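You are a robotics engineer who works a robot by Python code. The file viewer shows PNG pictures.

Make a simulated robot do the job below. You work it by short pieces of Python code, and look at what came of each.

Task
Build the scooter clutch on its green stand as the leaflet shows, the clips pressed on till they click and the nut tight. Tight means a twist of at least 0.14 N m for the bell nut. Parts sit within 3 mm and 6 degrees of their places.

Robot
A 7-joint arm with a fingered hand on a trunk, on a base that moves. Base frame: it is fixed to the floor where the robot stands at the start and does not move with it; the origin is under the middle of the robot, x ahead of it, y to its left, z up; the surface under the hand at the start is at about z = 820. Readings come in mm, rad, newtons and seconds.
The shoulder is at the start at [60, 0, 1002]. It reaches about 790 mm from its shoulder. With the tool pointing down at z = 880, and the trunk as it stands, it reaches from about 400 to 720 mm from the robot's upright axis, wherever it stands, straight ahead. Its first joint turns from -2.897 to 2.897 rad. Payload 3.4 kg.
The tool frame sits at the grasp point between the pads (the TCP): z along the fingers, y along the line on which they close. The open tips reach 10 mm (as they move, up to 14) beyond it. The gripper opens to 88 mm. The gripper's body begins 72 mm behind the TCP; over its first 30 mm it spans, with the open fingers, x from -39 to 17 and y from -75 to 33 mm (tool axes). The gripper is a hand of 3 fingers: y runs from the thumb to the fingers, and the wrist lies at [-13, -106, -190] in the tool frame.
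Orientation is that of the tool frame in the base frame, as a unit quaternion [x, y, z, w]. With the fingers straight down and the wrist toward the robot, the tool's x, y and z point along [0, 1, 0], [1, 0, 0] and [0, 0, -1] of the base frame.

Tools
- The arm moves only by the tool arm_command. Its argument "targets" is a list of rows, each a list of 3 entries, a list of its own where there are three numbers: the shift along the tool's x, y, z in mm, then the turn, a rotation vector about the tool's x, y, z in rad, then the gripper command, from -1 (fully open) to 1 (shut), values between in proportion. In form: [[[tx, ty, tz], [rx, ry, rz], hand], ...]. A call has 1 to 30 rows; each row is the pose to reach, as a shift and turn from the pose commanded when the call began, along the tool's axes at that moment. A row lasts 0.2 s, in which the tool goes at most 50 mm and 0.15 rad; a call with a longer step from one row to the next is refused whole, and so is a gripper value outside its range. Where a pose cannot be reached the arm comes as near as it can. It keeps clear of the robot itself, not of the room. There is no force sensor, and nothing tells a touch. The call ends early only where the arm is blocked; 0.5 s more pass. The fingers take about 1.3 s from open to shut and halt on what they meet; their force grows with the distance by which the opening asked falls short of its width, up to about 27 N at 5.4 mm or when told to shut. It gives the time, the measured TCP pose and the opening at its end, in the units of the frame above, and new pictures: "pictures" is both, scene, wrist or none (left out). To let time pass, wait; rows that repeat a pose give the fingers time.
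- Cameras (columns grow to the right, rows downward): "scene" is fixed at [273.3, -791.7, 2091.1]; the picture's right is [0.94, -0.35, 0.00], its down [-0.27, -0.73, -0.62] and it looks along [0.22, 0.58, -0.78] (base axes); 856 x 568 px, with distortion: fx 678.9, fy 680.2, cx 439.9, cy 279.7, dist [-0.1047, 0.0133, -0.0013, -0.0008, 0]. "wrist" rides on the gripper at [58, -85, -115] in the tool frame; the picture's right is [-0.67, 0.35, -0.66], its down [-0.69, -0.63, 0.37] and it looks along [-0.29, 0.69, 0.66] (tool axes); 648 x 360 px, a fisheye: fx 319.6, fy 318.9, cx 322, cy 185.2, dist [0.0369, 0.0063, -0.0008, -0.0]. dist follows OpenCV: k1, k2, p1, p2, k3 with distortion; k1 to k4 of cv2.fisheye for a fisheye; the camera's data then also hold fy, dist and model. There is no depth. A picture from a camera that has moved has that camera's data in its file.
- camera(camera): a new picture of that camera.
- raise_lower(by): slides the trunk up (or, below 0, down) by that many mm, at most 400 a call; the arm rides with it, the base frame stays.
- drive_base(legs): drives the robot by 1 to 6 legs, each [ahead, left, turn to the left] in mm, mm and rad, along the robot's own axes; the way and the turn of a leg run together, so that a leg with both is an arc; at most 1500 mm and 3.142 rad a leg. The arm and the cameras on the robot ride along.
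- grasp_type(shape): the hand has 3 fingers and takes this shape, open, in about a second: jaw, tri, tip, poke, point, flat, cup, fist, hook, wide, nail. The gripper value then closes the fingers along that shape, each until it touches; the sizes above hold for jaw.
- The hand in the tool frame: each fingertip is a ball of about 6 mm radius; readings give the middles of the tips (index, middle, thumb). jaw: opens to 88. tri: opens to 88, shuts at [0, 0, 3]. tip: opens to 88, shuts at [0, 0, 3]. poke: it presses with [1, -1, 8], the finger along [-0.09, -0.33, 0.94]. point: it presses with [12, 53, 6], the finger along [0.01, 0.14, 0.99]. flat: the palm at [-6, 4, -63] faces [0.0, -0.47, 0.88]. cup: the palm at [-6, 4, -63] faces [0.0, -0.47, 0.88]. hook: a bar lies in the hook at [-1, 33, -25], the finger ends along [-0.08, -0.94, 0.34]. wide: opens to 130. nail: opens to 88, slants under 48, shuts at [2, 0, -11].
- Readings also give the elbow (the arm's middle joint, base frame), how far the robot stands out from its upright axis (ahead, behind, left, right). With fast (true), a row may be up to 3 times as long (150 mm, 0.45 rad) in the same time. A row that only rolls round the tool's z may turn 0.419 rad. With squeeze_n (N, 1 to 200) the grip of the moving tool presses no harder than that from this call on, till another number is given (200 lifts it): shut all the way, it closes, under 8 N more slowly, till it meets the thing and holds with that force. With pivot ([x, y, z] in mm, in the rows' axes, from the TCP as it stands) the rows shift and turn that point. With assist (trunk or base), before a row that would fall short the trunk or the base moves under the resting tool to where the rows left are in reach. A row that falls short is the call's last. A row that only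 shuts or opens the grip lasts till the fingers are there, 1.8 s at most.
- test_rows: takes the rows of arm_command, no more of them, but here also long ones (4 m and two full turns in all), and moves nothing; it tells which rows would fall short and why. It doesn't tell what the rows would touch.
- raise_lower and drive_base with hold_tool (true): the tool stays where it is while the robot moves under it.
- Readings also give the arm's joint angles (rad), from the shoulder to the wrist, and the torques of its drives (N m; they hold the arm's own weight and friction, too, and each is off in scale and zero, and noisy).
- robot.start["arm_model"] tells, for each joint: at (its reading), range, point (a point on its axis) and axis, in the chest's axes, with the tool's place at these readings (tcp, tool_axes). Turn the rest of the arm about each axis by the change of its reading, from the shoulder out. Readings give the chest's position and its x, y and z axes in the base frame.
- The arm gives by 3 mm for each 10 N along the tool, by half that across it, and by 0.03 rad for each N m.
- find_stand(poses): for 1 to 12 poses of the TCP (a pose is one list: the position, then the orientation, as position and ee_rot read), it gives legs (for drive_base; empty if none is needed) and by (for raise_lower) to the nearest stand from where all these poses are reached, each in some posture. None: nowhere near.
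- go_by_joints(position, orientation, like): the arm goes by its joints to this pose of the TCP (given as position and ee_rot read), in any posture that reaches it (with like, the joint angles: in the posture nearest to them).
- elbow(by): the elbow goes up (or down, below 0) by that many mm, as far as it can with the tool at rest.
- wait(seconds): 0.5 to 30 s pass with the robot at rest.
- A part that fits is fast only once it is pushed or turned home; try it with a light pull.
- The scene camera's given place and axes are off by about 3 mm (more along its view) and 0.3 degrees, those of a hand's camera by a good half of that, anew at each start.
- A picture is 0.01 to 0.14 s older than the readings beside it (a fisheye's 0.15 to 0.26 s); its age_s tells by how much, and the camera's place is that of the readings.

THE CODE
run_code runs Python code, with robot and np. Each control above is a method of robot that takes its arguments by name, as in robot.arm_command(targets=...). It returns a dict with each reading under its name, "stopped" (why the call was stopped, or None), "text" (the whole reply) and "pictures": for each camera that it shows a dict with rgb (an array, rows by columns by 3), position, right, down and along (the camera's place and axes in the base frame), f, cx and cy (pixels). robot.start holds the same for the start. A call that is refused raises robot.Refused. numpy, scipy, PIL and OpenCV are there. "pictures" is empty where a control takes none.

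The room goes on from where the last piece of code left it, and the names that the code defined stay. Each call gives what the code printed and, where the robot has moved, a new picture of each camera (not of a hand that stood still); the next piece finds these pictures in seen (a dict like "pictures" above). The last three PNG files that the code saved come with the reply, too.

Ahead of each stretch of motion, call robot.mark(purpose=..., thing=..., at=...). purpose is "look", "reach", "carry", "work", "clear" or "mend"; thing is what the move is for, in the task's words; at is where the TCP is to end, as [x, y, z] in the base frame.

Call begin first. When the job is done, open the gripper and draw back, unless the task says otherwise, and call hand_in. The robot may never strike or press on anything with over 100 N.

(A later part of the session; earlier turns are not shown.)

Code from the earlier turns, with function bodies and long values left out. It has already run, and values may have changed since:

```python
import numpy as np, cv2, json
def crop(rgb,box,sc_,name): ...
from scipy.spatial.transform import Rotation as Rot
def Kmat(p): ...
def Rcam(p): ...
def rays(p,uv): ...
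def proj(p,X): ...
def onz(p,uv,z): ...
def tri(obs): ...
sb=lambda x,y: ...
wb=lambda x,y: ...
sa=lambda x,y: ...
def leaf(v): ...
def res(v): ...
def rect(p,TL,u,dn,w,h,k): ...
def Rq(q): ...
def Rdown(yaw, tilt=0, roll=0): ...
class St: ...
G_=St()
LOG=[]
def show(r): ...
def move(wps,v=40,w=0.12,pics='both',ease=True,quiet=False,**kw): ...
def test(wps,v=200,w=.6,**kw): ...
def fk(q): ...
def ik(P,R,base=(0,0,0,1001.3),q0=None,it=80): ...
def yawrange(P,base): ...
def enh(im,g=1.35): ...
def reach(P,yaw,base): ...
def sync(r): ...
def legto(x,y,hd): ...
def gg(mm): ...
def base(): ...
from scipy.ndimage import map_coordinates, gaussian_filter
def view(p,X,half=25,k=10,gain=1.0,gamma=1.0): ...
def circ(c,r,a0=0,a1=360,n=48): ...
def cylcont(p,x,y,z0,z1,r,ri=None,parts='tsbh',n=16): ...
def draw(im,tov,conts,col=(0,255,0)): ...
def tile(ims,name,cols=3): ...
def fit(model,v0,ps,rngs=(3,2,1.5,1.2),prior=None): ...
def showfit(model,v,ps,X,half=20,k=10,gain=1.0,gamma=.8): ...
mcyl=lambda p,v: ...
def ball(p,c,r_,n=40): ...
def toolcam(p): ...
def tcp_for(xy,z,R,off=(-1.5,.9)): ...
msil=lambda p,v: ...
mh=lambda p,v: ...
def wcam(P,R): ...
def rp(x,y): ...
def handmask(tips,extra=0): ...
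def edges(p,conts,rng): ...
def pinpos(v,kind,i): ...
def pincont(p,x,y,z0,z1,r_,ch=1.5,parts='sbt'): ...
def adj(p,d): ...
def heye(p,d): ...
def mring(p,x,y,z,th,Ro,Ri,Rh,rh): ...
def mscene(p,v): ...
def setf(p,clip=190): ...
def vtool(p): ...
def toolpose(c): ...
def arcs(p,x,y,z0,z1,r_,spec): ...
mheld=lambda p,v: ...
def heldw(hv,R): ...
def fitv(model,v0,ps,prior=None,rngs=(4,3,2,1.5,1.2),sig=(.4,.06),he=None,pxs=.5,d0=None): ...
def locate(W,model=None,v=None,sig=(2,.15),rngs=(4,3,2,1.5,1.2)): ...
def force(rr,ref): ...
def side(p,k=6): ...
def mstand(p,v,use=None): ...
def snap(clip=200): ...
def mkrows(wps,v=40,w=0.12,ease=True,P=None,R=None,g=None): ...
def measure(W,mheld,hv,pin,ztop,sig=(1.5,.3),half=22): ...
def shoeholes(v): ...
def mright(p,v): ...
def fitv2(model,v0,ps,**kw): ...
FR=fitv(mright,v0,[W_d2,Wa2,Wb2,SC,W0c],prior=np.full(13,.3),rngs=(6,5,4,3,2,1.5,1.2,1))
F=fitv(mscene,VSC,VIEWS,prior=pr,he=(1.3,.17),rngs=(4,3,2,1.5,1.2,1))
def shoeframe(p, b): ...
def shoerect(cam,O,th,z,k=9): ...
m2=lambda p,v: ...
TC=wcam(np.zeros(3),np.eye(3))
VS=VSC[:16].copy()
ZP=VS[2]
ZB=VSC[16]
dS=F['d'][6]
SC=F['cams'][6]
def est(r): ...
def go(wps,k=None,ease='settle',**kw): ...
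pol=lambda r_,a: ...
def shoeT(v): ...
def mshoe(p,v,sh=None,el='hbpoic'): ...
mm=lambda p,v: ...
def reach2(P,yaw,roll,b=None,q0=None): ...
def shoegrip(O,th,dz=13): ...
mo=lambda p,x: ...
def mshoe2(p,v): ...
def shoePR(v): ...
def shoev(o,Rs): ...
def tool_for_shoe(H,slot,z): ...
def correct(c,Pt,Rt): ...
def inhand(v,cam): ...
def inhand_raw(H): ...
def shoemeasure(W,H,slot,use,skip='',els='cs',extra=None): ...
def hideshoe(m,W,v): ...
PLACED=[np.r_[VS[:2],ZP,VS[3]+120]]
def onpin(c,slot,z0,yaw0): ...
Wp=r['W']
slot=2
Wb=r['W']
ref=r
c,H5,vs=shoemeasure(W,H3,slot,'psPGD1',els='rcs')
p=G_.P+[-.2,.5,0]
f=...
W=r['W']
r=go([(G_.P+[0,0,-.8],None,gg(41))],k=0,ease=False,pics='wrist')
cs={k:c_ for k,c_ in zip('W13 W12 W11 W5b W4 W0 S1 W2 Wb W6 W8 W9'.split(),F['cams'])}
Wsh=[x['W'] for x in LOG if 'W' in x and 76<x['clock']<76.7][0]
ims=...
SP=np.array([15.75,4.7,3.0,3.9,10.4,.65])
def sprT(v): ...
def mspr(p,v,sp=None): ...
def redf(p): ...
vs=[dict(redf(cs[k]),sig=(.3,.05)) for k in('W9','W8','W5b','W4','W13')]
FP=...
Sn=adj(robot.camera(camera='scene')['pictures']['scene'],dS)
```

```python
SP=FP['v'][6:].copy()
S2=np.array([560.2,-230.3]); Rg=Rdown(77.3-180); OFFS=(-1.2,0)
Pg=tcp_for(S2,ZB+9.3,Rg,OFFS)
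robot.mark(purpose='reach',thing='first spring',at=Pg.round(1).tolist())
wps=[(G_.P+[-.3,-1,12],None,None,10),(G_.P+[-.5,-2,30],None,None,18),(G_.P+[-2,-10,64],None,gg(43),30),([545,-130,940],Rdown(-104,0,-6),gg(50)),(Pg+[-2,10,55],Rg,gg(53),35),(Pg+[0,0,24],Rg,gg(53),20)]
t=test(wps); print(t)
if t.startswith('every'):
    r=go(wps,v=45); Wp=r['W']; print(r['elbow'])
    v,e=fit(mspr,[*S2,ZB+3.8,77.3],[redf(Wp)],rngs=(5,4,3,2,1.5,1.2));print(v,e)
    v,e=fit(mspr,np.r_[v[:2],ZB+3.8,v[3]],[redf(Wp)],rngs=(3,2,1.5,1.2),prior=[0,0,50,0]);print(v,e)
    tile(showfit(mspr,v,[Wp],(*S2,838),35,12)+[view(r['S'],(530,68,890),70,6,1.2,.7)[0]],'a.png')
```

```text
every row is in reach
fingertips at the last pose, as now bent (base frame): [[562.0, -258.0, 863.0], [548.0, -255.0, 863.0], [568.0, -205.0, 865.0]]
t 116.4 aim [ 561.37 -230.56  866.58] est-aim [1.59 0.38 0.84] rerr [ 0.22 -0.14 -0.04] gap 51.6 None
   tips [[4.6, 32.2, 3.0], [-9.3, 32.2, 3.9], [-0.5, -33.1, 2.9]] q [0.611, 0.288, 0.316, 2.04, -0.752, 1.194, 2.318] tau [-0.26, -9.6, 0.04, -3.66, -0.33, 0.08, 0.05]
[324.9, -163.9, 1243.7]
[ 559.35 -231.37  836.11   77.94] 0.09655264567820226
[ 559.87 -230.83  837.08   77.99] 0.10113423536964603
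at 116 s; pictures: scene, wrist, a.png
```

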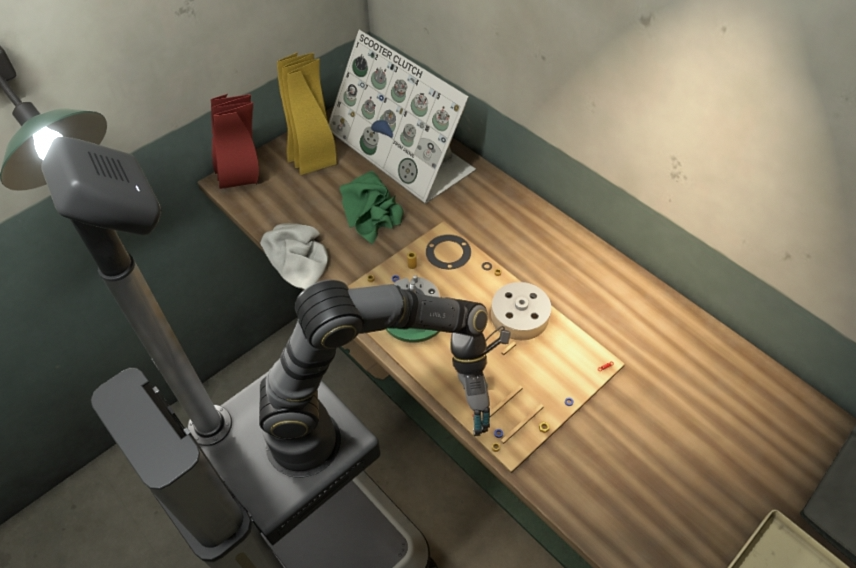

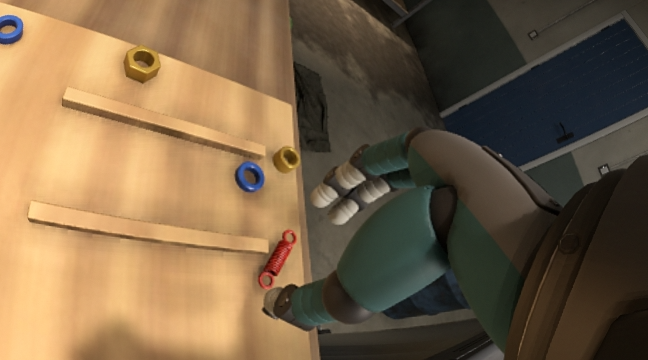

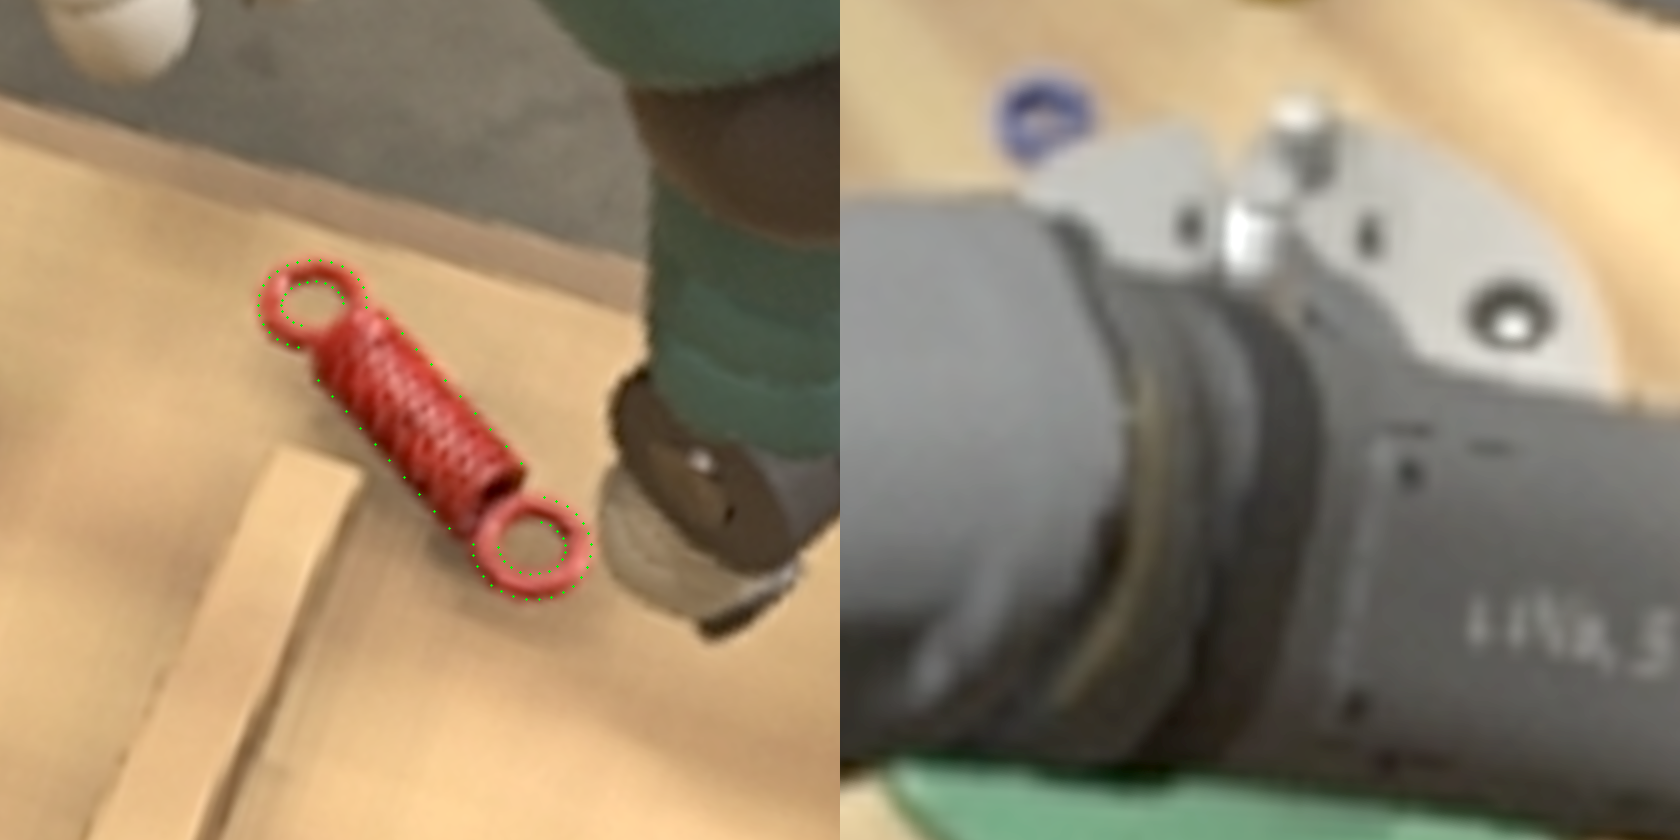

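```python
ref=r; OFFS=(-1.15,.9)
Rg=Rdown(v[3]-180+2.6); Pg=tcp_for(v[:2]+[-.15,-.15],ZB+8.6,Rg,OFFS)
r=go([(Pg+[0,0,6],Rg,gg(49),12),(Pg,None,None,4)],k=0,pics='wrist'); Wa=r['W']; print(force(r,ref))
mst=lambda p,v:mspr(p,v)
qa=redf(vtool(Wa)); qa['mask']=Wa['mask']
va,e=fit(mspr,[1,-1,-5,-2.6],[qa],rngs=(5,4,3,2,1.5,1.2));print(va,e)
tile(showfit(mspr,va,[qa],(0,-1,-5),35,12),'a.png')
```

```text
t 118.1 aim [ 561.01 -230.28  841.88] est-aim [-0.84 -1.26 -0.15] rerr [-0.11  0.01 -0.23] gap 49.3 None
   tips [[4.9, 31.2, 3.4], [-9.8, 31.9, 2.9], [0.1, -30.3, 1.9]] q [0.595, 0.332, 0.302, 2.087, -0.82, 1.114, 2.361] tau [-0.72, -8.66, 0.83, -4.24, -0.36, -0.29, 0.06]
[-1.47 -0.93  0.71]
[-0.87 -0.57 -3.99 -2.38] 0.10407984354565283
at 118 s; pictures: scene, wrist, a.png
```

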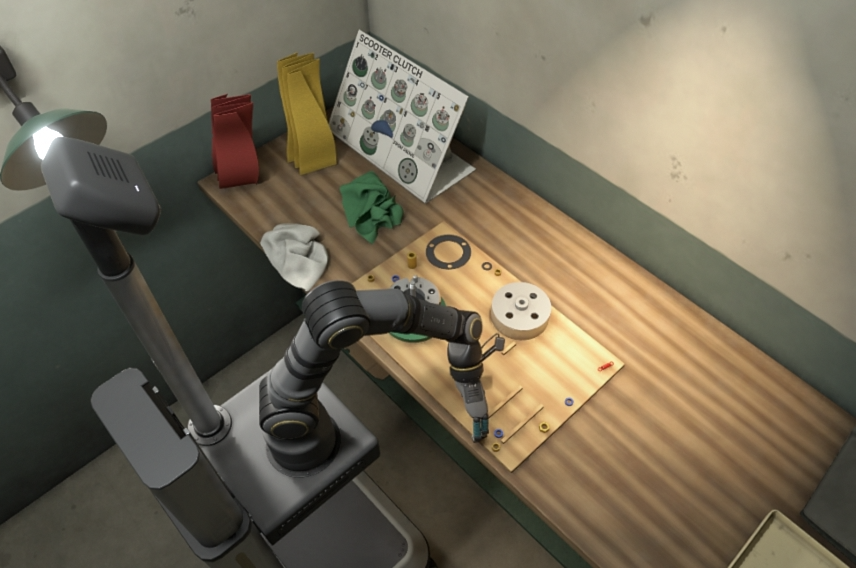

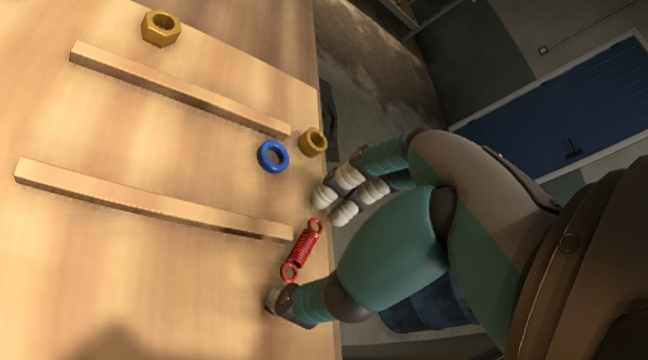

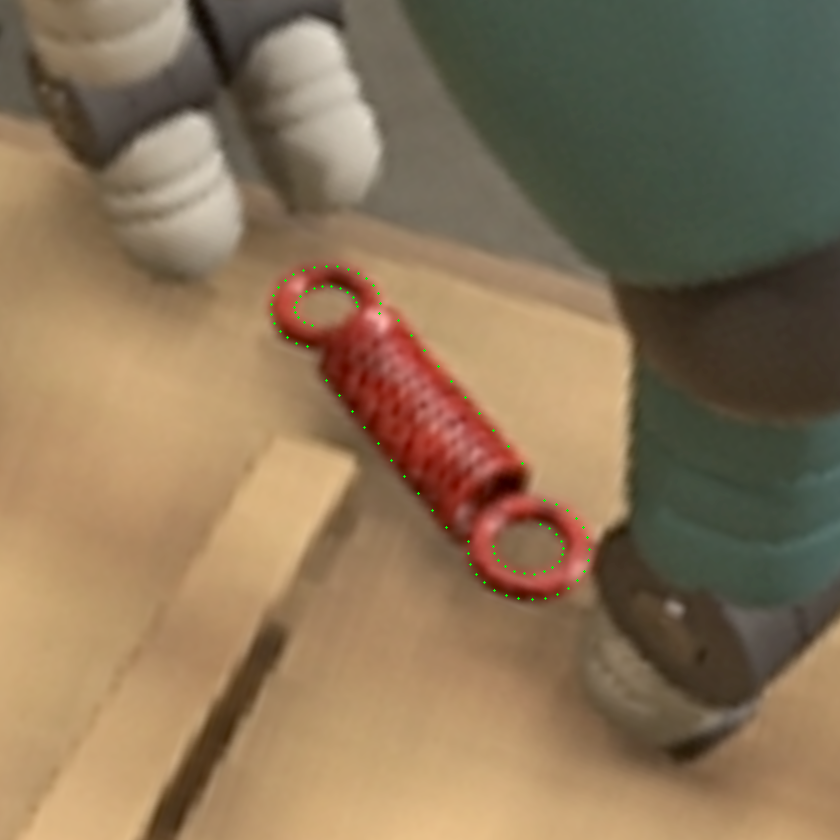

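```python
r=go([(G_.P+G_.R@[.3,-1,1],None,None,2)],k=0,ease=False,pics=None); print(force(r,ref))
r=go([(None,None,1)],squeeze_n=5,k=0,pics='wrist'); Wb=r['W']
def heldspr(W,v0):
    q=redf(vtool(W)); q['mask']=W['mask']
    v,e=fit(mspr,np.r_[v0,0,0][:6],[q],rngs=(5,4,3,2,1.5,1.2),prior=[0,0,.05,0,.1,.03]);print('held',v,e); return v,showfit(mspr,v,[q],(0,-1,-5),35,11)
vb,ims=heldspr(Wb,va)
if 30<r['finger_gap']<45:
    robot.mark(purpose='carry',thing='first spring',at=[500,65,909])
    r=go([(G_.P+[0,0,14],None,None,7)],k=0,pics='wrist'); Wc=r['W']; vc,im2=heldspr(Wc,vb); ims+=im2
tile(ims,'a.png')
```

```text
t 118.8 aim [ 561.47 -229.34  840.88] est-aim [-1.07 -1.96  0.72] rerr [-0.1   0.12 -0.46] gap 49.5 None
   tips [[4.9, 31.2, 3.4], [-9.8, 31.9, 2.9], [-0.9, -32.4, 2.6]] q [0.593, 0.335, 0.3, 2.084, -0.82, 1.117, 2.361] tau [-0.97, -8.68, 1.28, -5.01, -0.52, -0.71, 0.08]
[-3.51 -1.37  1.  ]
t 119.8 aim [ 561.47 -229.34  840.88] est-aim [-0.69 -0.81  1.25] rerr [-0.11  0.01 -0.46] gap 39.1 None
   tips [[4.9, 20.1, 2.6], [-10.4, 33.4, 2.5], [0.1, -25.2, 3.2]] q [0.592, 0.333, 0.302, 2.084, -0.819, 1.117, 2.363] tau [-0.56, -8.49, 0.72, -3.66, -0.28, -0.31, -0.06]
held [  4.21  -2.05  -3.51 -10.76  10.07  17.45] 0.0
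t 121.4 aim [ 561.47 -229.34  854.88] est-aim [-0.79 -0.58 -0.43] rerr [ 0.    0.   -0.23] gap 9.4 None
   tips [[4.4, 2.8, 3.6], [-9.4, 32.0, 4.2], [-0.2, -5.2, 2.2]] q [0.593, 0.298, 0.305, 2.079, -0.798, 1.14, 2.328] tau [-0.52, -9.52, 0.26, -3.5, -0.27, 0.09, 0.05]
held [  4.21  -2.05  -3.51 -10.76  10.07  17.45] 0.0
at 121 s; pictures: scene, wrist, a.png
```

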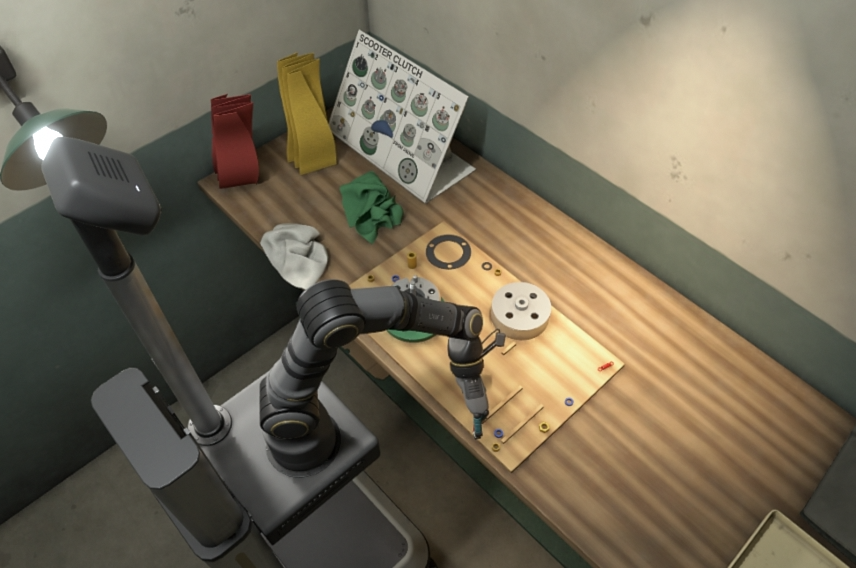

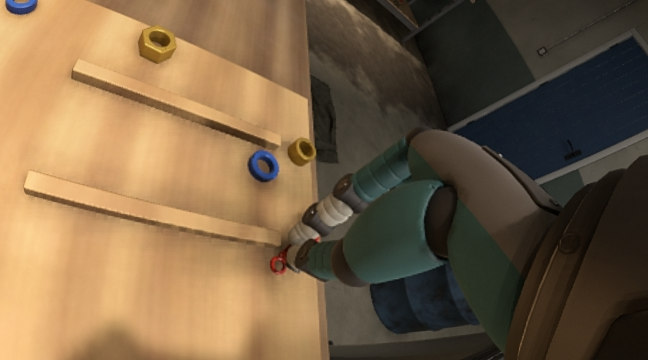

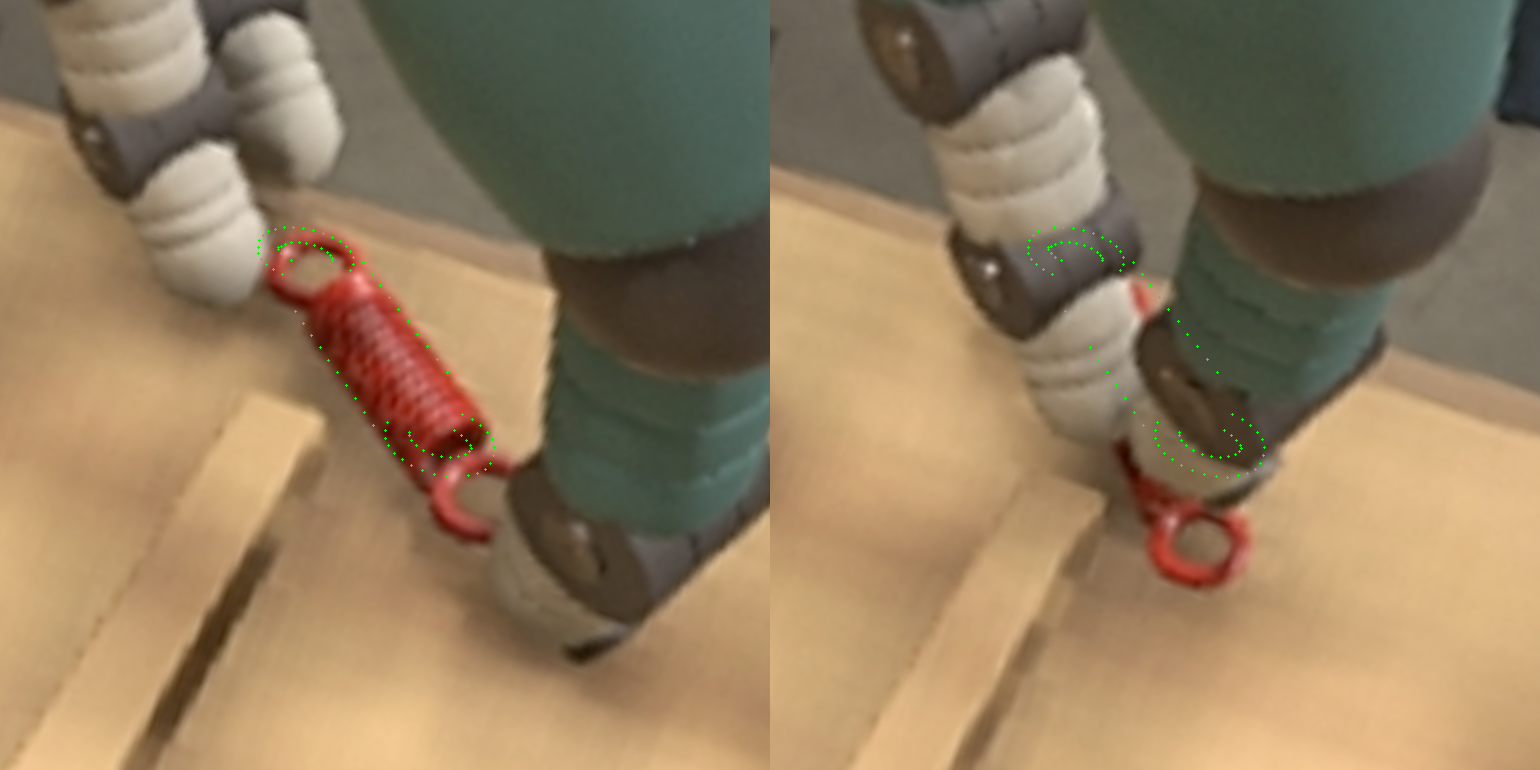

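```python
robot.mark(purpose='mend',thing='first spring',at=[560,-230,843])
r=go([(G_.P+[0,0,1],None,gg(53))],k=.4,pics='wrist'); Wp=r['W']
v,e=fit(mspr,[559,-229,ZB+3.8,70],[redf(Wp)],rngs=(7,5,4,3,2,1.5,1.2));print(v,e)
v,e=fit(mspr,np.r_[v,0,0],[redf(Wp)],rngs=(3,2,1.5,1.2),prior=[0,0,0,0,50,.02]);print(v,e)
tile(showfit(mspr,v,[Wp],(*S2,838),35,12),'a.png')
```

```text
t 122.6 aim [ 561.47 -229.34  855.88] est-aim [ 0.46 -0.23 -0.43] rerr [ 0.    0.   -0.23] gap 52.4 None
   tips [[5.2, 32.7, 3.9], [-9.4, 32.0, 4.2], [-0.1, -33.4, 3.8]] q [0.595, 0.298, 0.305, 2.077, -0.796, 1.141, 2.325] tau [-0.38, -9.0, 0.22, -3.74, -0.26, 0.13, 0.0]
[ 551.61 -238.8   826.97   63.08] 0.4729433883964673
[ 552.22 -238.31  828.09   63.27   -0.     -2.14] 0.4231846401899244
at 123 s; pictures: scene, wrist, a.png
```

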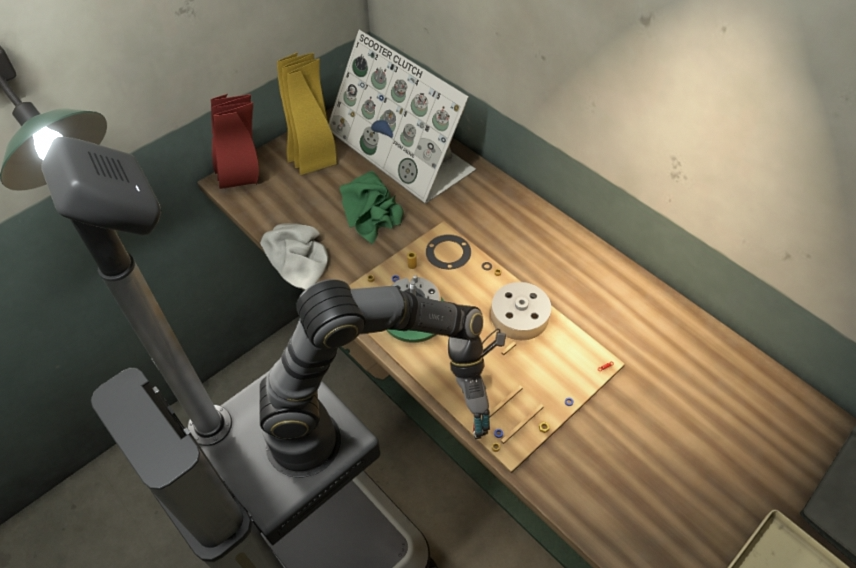

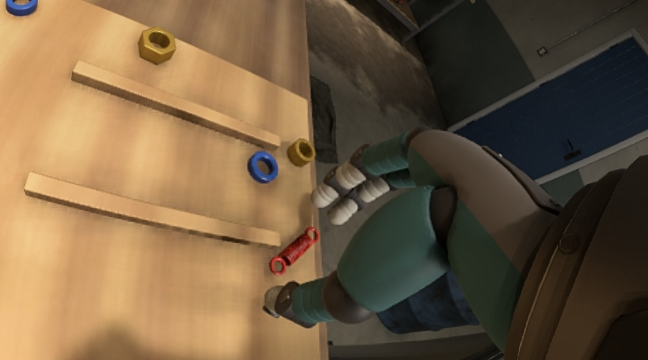

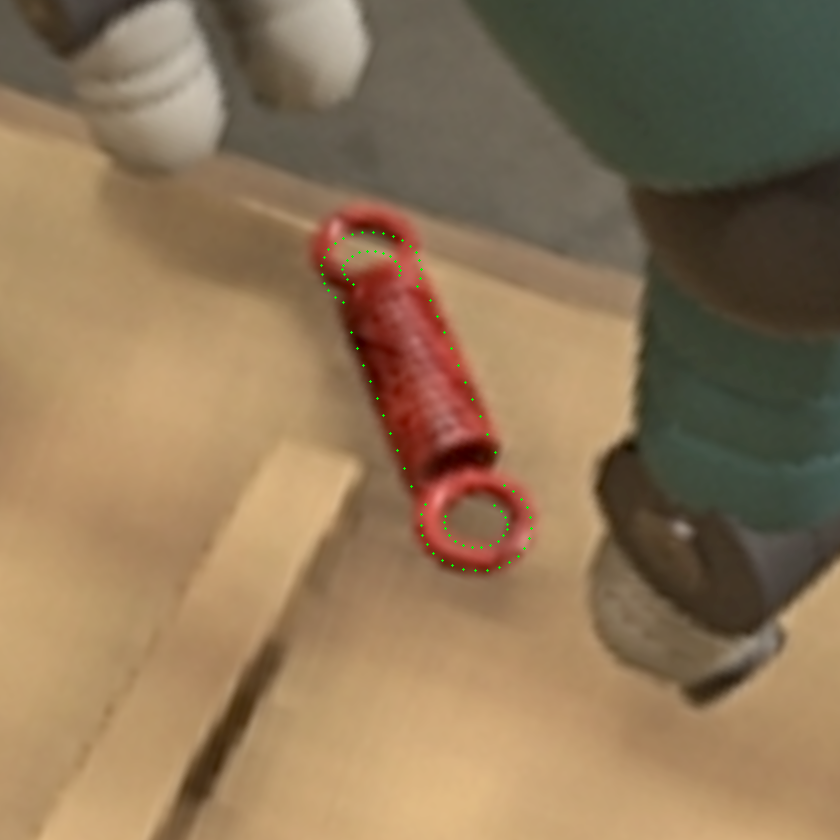

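```python
v,e=fit(mspr,[557,-233,ZB+3.8,63,0,0],[redf(Wp)],rngs=(5,4,3,2,1.5,1.2),prior=[0,0,50,0,50,.02]);print(v,e)
rr=robot.grasp_type(shape='nail'); G_.g=-1; print(rr['text'])
Rg=Rdown(v[3]-180); Pg=tcp_for(v[:2],ZB+22,Rg,(2,0))
r=go([(Pg,Rg,gg(48))],v=10,w=.1,k=.4); Wp=r['W']
v,e=fit(mspr,v,[redf(Wp)],rngs=(5,4,3,2,1.5,1.2),prior=[0,0,50,0,50,.02]);print(v,e)
tile(showfit(mspr,v,[Wp],(*v[:2],845),45,10),'a.png'); tile([side(Wp)],'b.png')
```

```text
[ 556.69 -234.23  837.08   63.27    0.      1.28] 0.17853050597519934
clock: 123.5
position: [561.6, -229.3, 855.4]
ee_rot: [0.996, -0.084, 0.0, 0.0]
finger_gap: 78.3
shape: nail
fingertips: [[-0.2, 45.5, 2.8], [-7.9, -2.0, -37.7], [0.0, -48.7, 1.0]]
joint angles: [0.595, 0.298, 0.305, 2.077, -0.796, 1.141, 2.325]
joint torques: [-0.37, -9.01, 0.22, -3.81, -0.27, 0.14, 0.0]
elbow: [328.7, -168.1, 1240.7]
trunk travel left (down, up): [-475.0, 115.0]
robot x, y, heading: [164.5, -175.7, 0.395]
stands out: [470.0, 257.0, 281.0, 270.0]
chest position: [164.5, -175.8, 1001.5]
chest axes: [[0.9209, 0.3898, 0.0003], [-0.3898, 0.9209, -0.0003], [-0.0004, 0.0001, 1.0]]
t 125.2 aim [ 554.9  -233.33  855.28] est-aim [ 0.31 -0.71 -1.46] rerr [-0.03 -0.11  0.02] gap 48.8 None
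   tips [[-0.1, 29.4, -10.9], [-7.8, -4.3, -39.6], [1.2, -31.0, -10.0]] q [0.585, 0.368, 0.267, 1.976, -0.67, 1.272, 2.478] tau [-0.35, -9.66, 0.39, -3.79, -0.26, 0.14, -0.03]
[ 557.61 -234.22  837.08   63.18    0.     -1.14] 0.1894801442506705
at 125 s; pictures: scene, wrist, a.png, b.png
```

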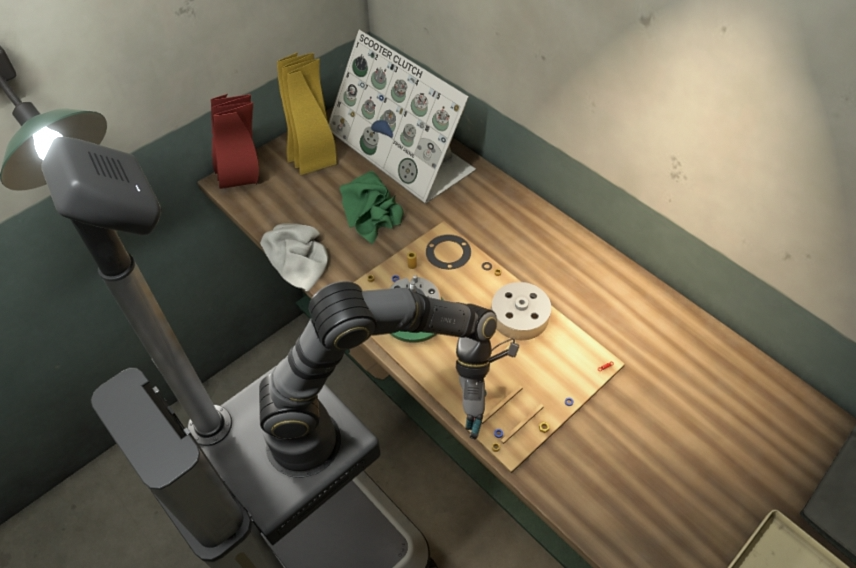

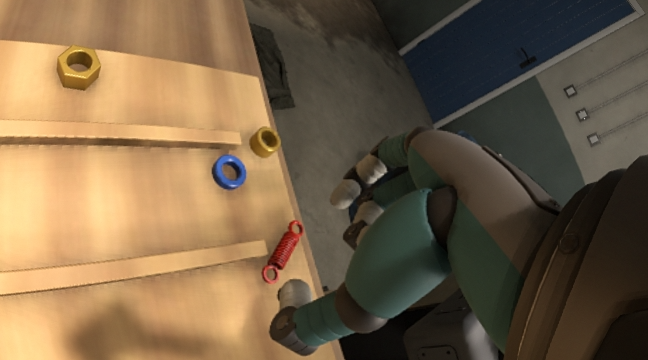

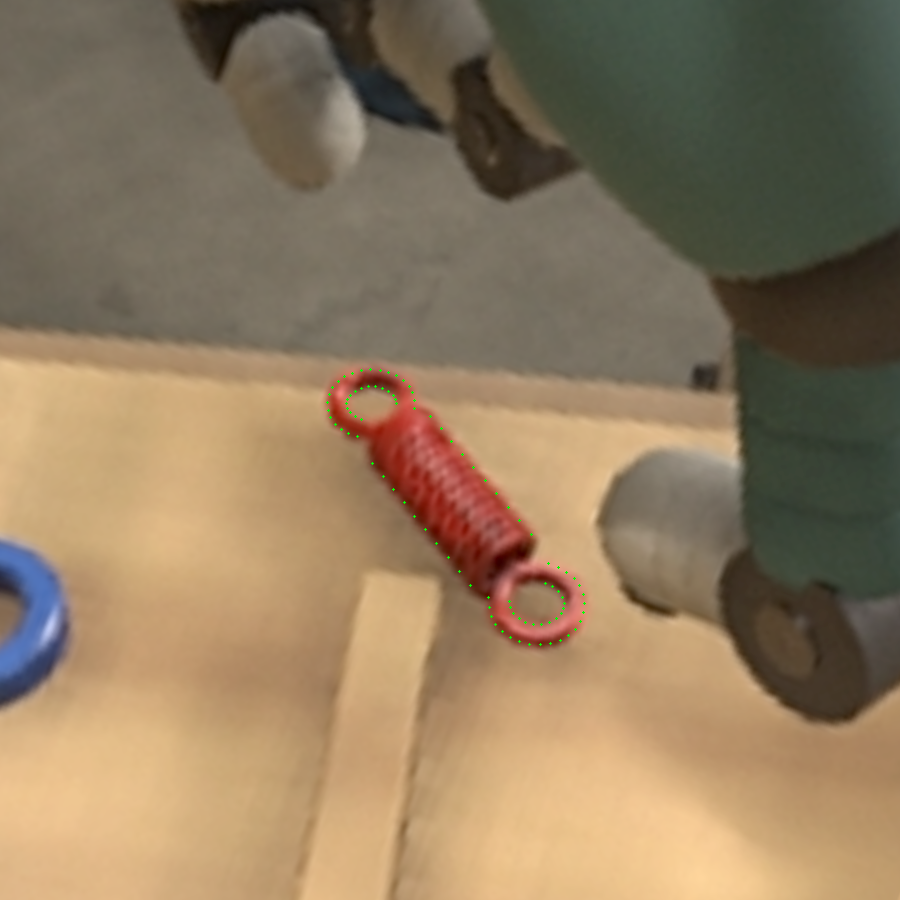

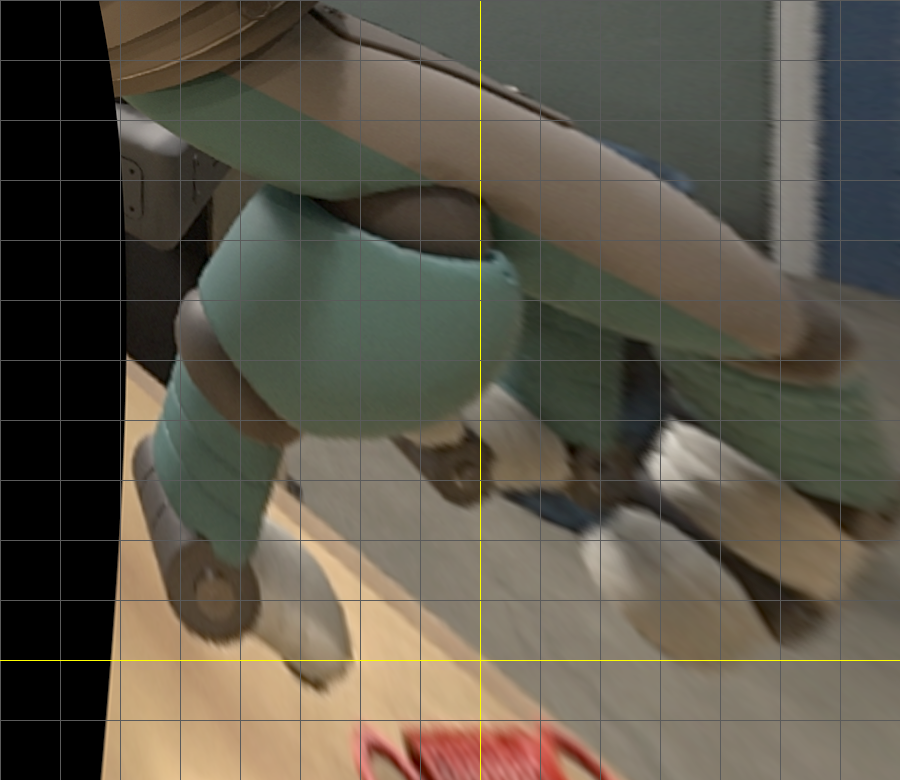

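```python
def handmask(tips,extra=0):
    m=np.zeros((360,648),np.uint8)
    cv2.fillPoly(m,[np.array([(412,126),(440,130),(500,142),(570,178),(648,150),(648,360),(500,360),(505,345),(452,272),(365,300),(335,270),(345,235),(375,205),(400,175)])],1)
    tips=np.array(tips,float); ti=proj(TC,tips).round().astype(int)
    ln=lambda a,b,t:cv2.line(m,tuple(int(x) for x in a),tuple(int(x) for x in b),1,t)
    if tips[2][2]<-4:
        ip=proj(TC,tips[2]+[0,-15,-8])[0]; dp=proj(TC,tips[0]+[0,12,-8])[0]
        ln(ti[0],dp,27);ln(dp,(400,150),34);ln(ti[2],ip,32);ln(ip,(355,295),44)
    else:
        kn=np.array([352,178]) if tips[0][1]<30 else np.array([365,163])
        ln(ti[0],kn,30);ln(kn,(415,145),38);ln(ti[1],(400,185),30);ln(ti[2],(345,280),40)
    if extra: m=cv2.dilate(m,np.ones((2*extra+1,)*2,np.uint8))
    return m
ref=r; OFFN=(.55,-.8); Rg=Rdown(v[3]-180+1); Pg=tcp_for(v[:2]-[.4,0],ZB-3,Rg,OFFN)
r=go([(Pg+[0,0,6],Rg,gg(48),10),(Pg,None,None,3)],k=0,pics='wrist'); Wa=r['W']; print(force(r,ref))
def heldspr(W,v0,pz=.05):
    q=redf(vtool(W)); q['mask']=W['mask']
    v,e=fit(mspr,np.r_[v0,0,0][:6],[q],rngs=(5,4,3,2,1.5,1.2),prior=[0,0,pz,0,.3,.03]);print('held',v,e); return v,showfit(mspr,v,[q],(0,0,7),35,11,1.2,.7)
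va,ims=heldspr(Wa,[-.8,.5,6.8,-1]); tile(ims,'a.png')
```

```text
t 126.7 aim [ 556.37 -234.7   830.28] est-aim [ 0.02 -0.15  0.37] rerr [-0.05 -0.22  0.05] gap 48.8 None
   tips [[-0.1, 29.4, -10.9], [-7.8, -4.3, -39.6], [1.5, -31.1, -11.1]] q [0.571, 0.424, 0.251, 1.986, -0.703, 1.215, 2.515] tau [-0.3, -10.45, 0.29, -3.53, -0.21, 0.17, -0.06]
[ 0.32 -0.18 -0.29]
held [-1.19  0.92  7.32 -1.07 -0.15  0.83] 0.2317350115180386
at 127 s; pictures: scene, wrist, a.png
```

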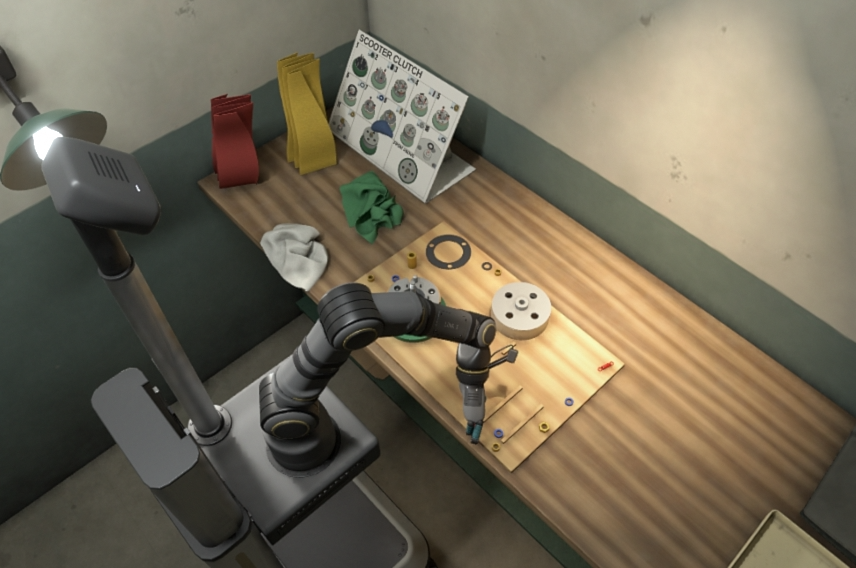

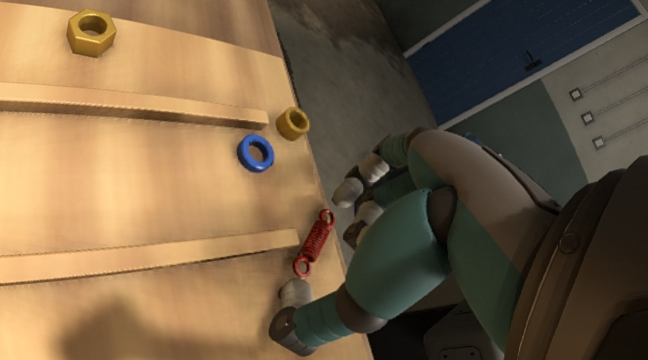

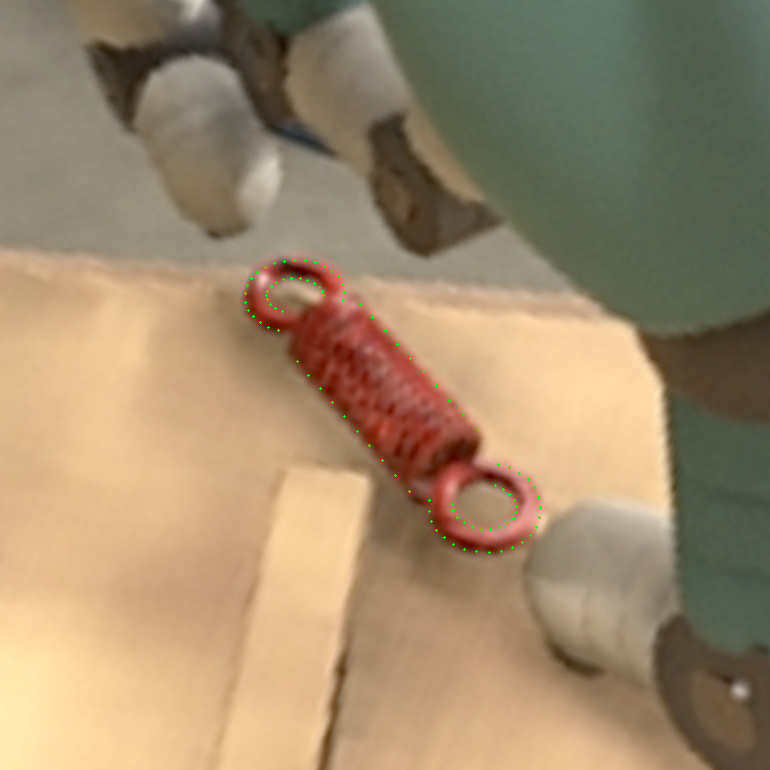

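```python
r=go([(G_.P+G_.R@[.2,-.3,2.5],None,None,2.5)],k=0,pics='wrist'); print(force(r,ref)); va,ims=heldspr(r['W'],va+[0,0,2,0,0,0])
r=go([(None,None,1)],squeeze_n=5,k=0,pics='wrist'); Wb=r['W']; print(force(r,ref))
vb,im2=heldspr(Wb,va); tile(ims+im2,'a.png')
```

```text
t 127.4 aim [ 556.68 -234.52  827.78] est-aim [0.29 0.58 0.15] rerr [ 0.06 -0.25  0.05] gap 48.4 None
   tips [[-0.1, 29.4, -10.9], [-7.8, -4.3, -39.6], [-0.9, -31.0, -10.8]] q [0.569, 0.433, 0.251, 1.983, -0.705, 1.211, 2.52] tau [0.0, -8.71, -0.07, -2.61, -0.06, 0.09, -0.06]
[0.96 0.83 3.52]
held [-0.11  0.67  9.37 -0.72  0.12  1.02] 0.2539795913143694
t 129.0 aim [ 556.68 -234.52  827.78] est-aim [0.06 0.62 0.27] rerr [-0.05 -0.22  0.05] gap 34.5 None
   tips [[0.4, 23.1, -11.8], [-7.2, -3.0, -47.3], [1.2, -23.9, -12.2]] q [0.567, 0.433, 0.251, 1.984, -0.705, 1.211, 2.52] tau [-0.17, -9.24, 0.05, -2.95, -0.09, 0.06, -0.05]
[0.57 0.41 2.49]
held [-2.73  2.37 11.76 -8.94  0.77  0.36] 0.026105324480046044
at 129 s; pictures: scene, wrist, a.png
```

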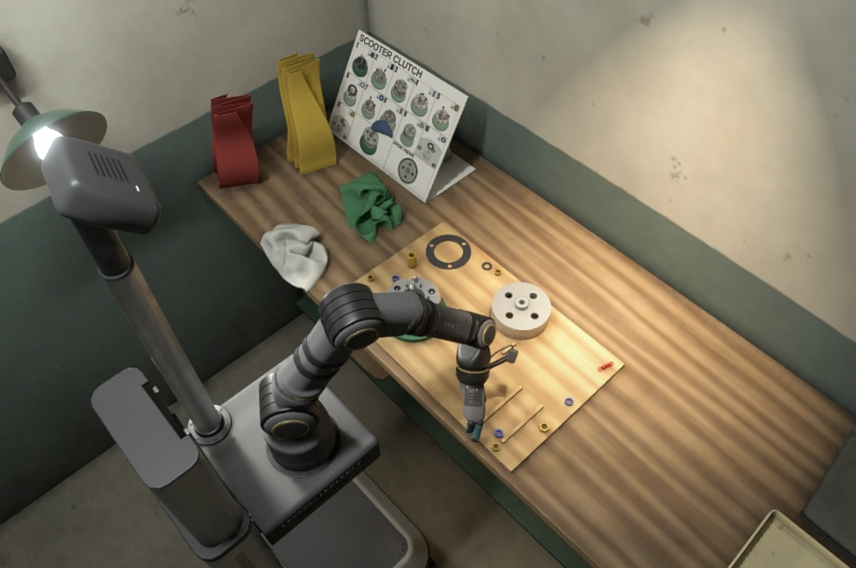

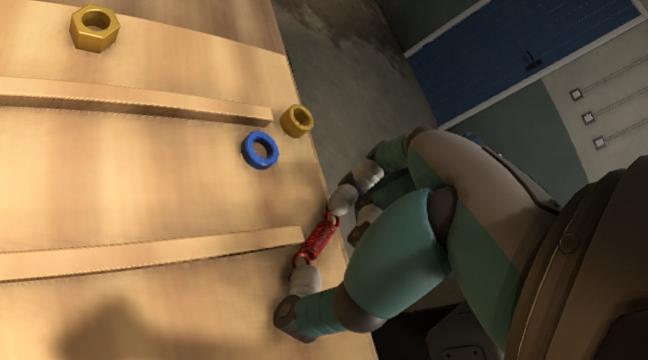

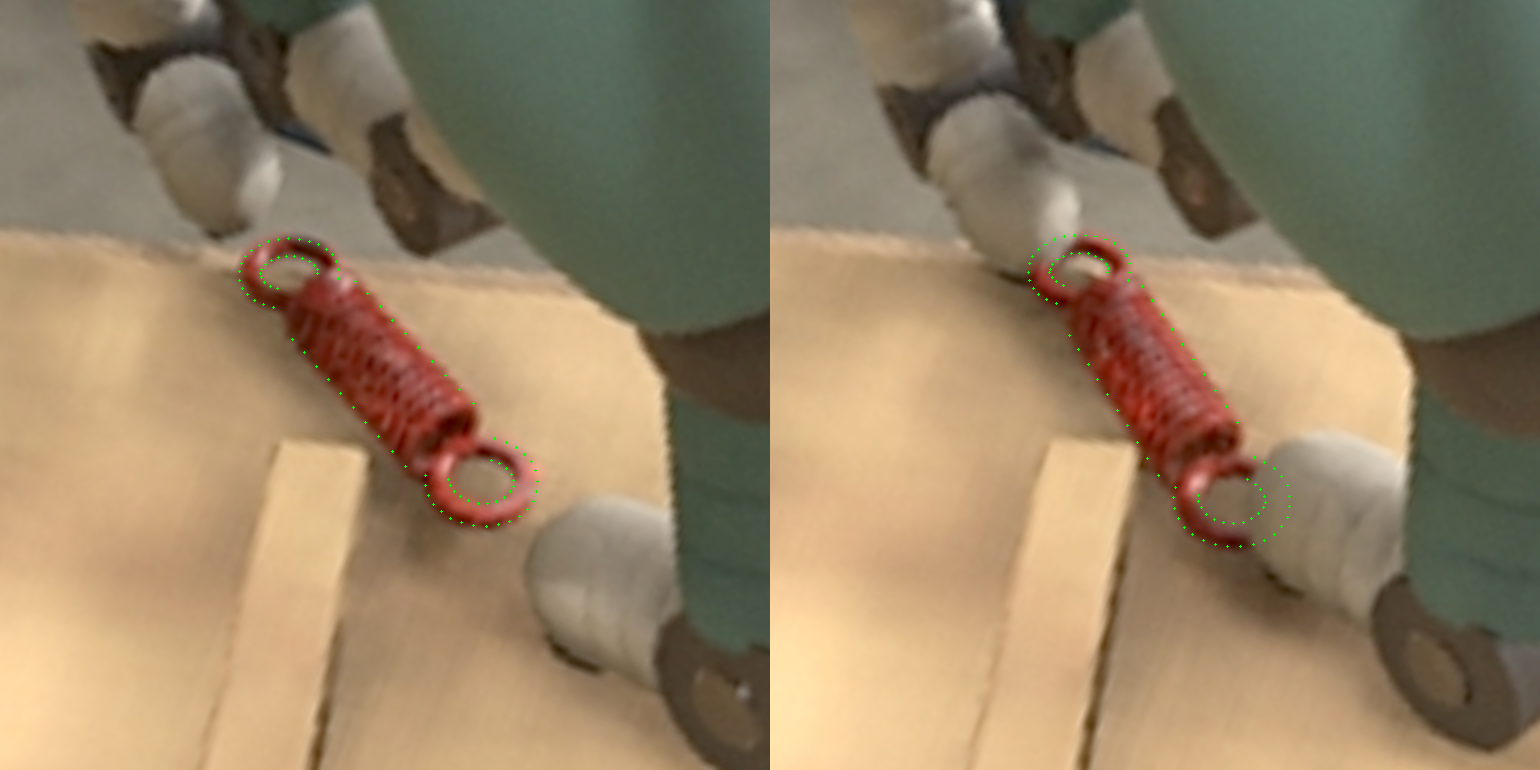

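```python
robot.mark(purpose='carry',thing='first spring',at=[500,65,896])
r=go([(G_.P+[0,0,17],None,None,8)],k=0,pics='wrist'); Wc=r['W']; vc,ims=heldspr(Wc,vb); tile(ims,'a.png')
```

```text
t 130.2 aim [ 556.68 -234.52  844.78] est-aim [-0.24 -0.13 -0.38] rerr [-0.05 -0.22  0.05] gap 32.6 None
   tips [[0.8, 21.7, -11.1], [-7.2, -2.6, -48.2], [1.1, -23.5, -10.9]] q [0.572, 0.391, 0.251, 1.979, -0.686, 1.243, 2.484] tau [-0.22, -10.45, 0.15, -3.93, -0.19, 0.23, -0.06]
held [ -0.93   1.65   9.81 -14.83   3.08  23.53] 0.030463655580786626
at 130 s; pictures: scene, wrist, a.png
```

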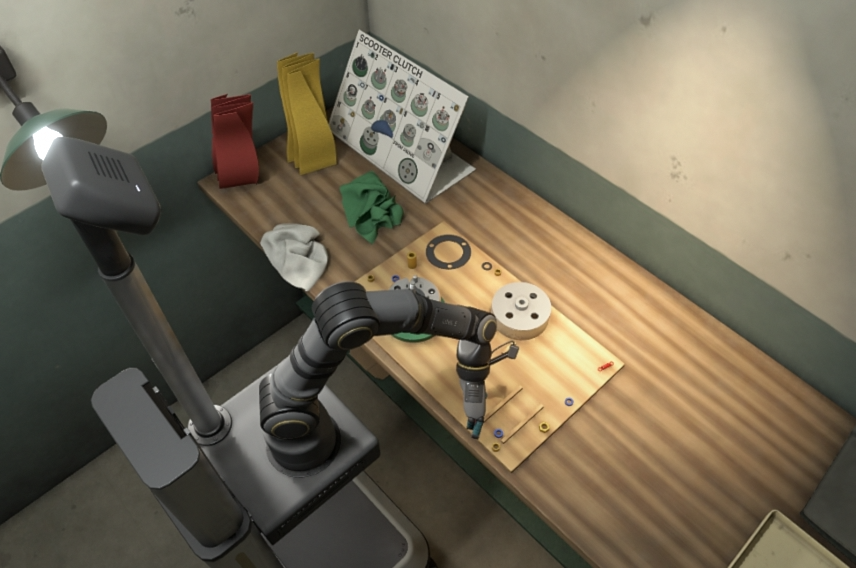

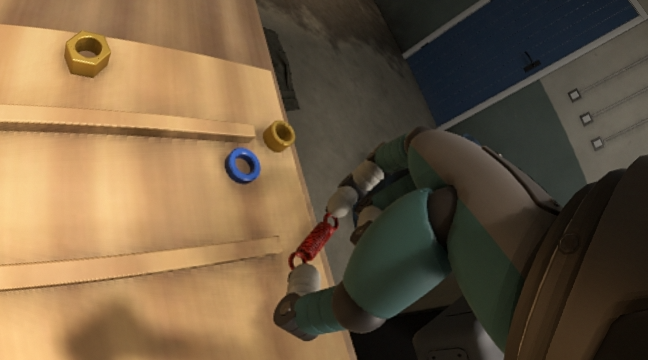

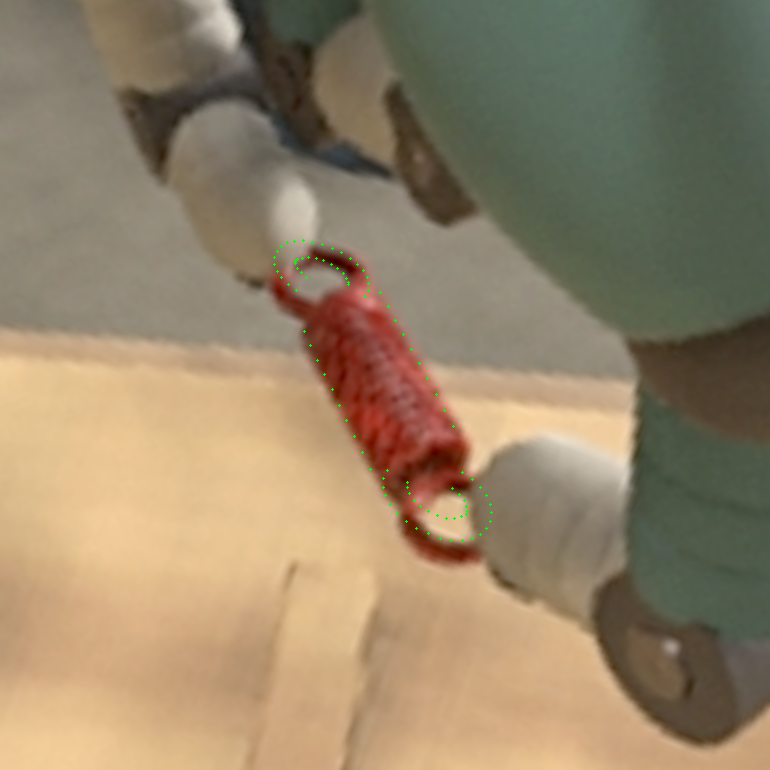

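```python
r=go([([575,-190,848],None,None,20),([575,-110,846],None,None,35)],k=.5,pics='wrist',squeeze_n=2); Wd=r['W']
q=redf(vtool(Wd)); q['mask']=Wd['mask']
ims=[]
for v0 in ([-1,1.5,9,-14,0,0],[-1,1.5,9,-10,5,-10],[-1,1.5,9,-18,-5,10]):
    v,e=fit(mspr,v0,[q],rngs=(4,3,2,1.5,1.2),prior=[0,0,.3,0,.05,.02]);print(v,e)
tile([view(q,(0,0,7),28,16,1.3,.7)[0]]+showfit(mspr,v,[q],(0,0,7),28,16,1.3,.7),'a.png')
```

```text
t 132.1 aim [ 575. -110.  846.] est-aim [ 1.19 -0.   -1.1 ] rerr [-0.05 -0.22  0.05] gap 31.7 None
   tips [[1.3, 22.1, -9.3], [-8.1, -2.8, -44.3], [1.1, -23.5, -10.9]] q [0.354, 0.548, 0.375, 1.765, -0.597, 1.443, 2.702] tau [-0.41, -11.86, 1.3, -3.5, -0.14, 0.16, 0.0]
[ -4.06   2.97  10.86 -12.67   1.12  14.64] 0.023418208875020014
[ -0.82   1.96  10.15 -15.35   8.5   13.88] 0.07616476319875595
[ -3.91   2.84  10.58 -12.5    1.52  11.71] 0.005074875072505581
at 132 s; pictures: scene, wrist, a.png
```

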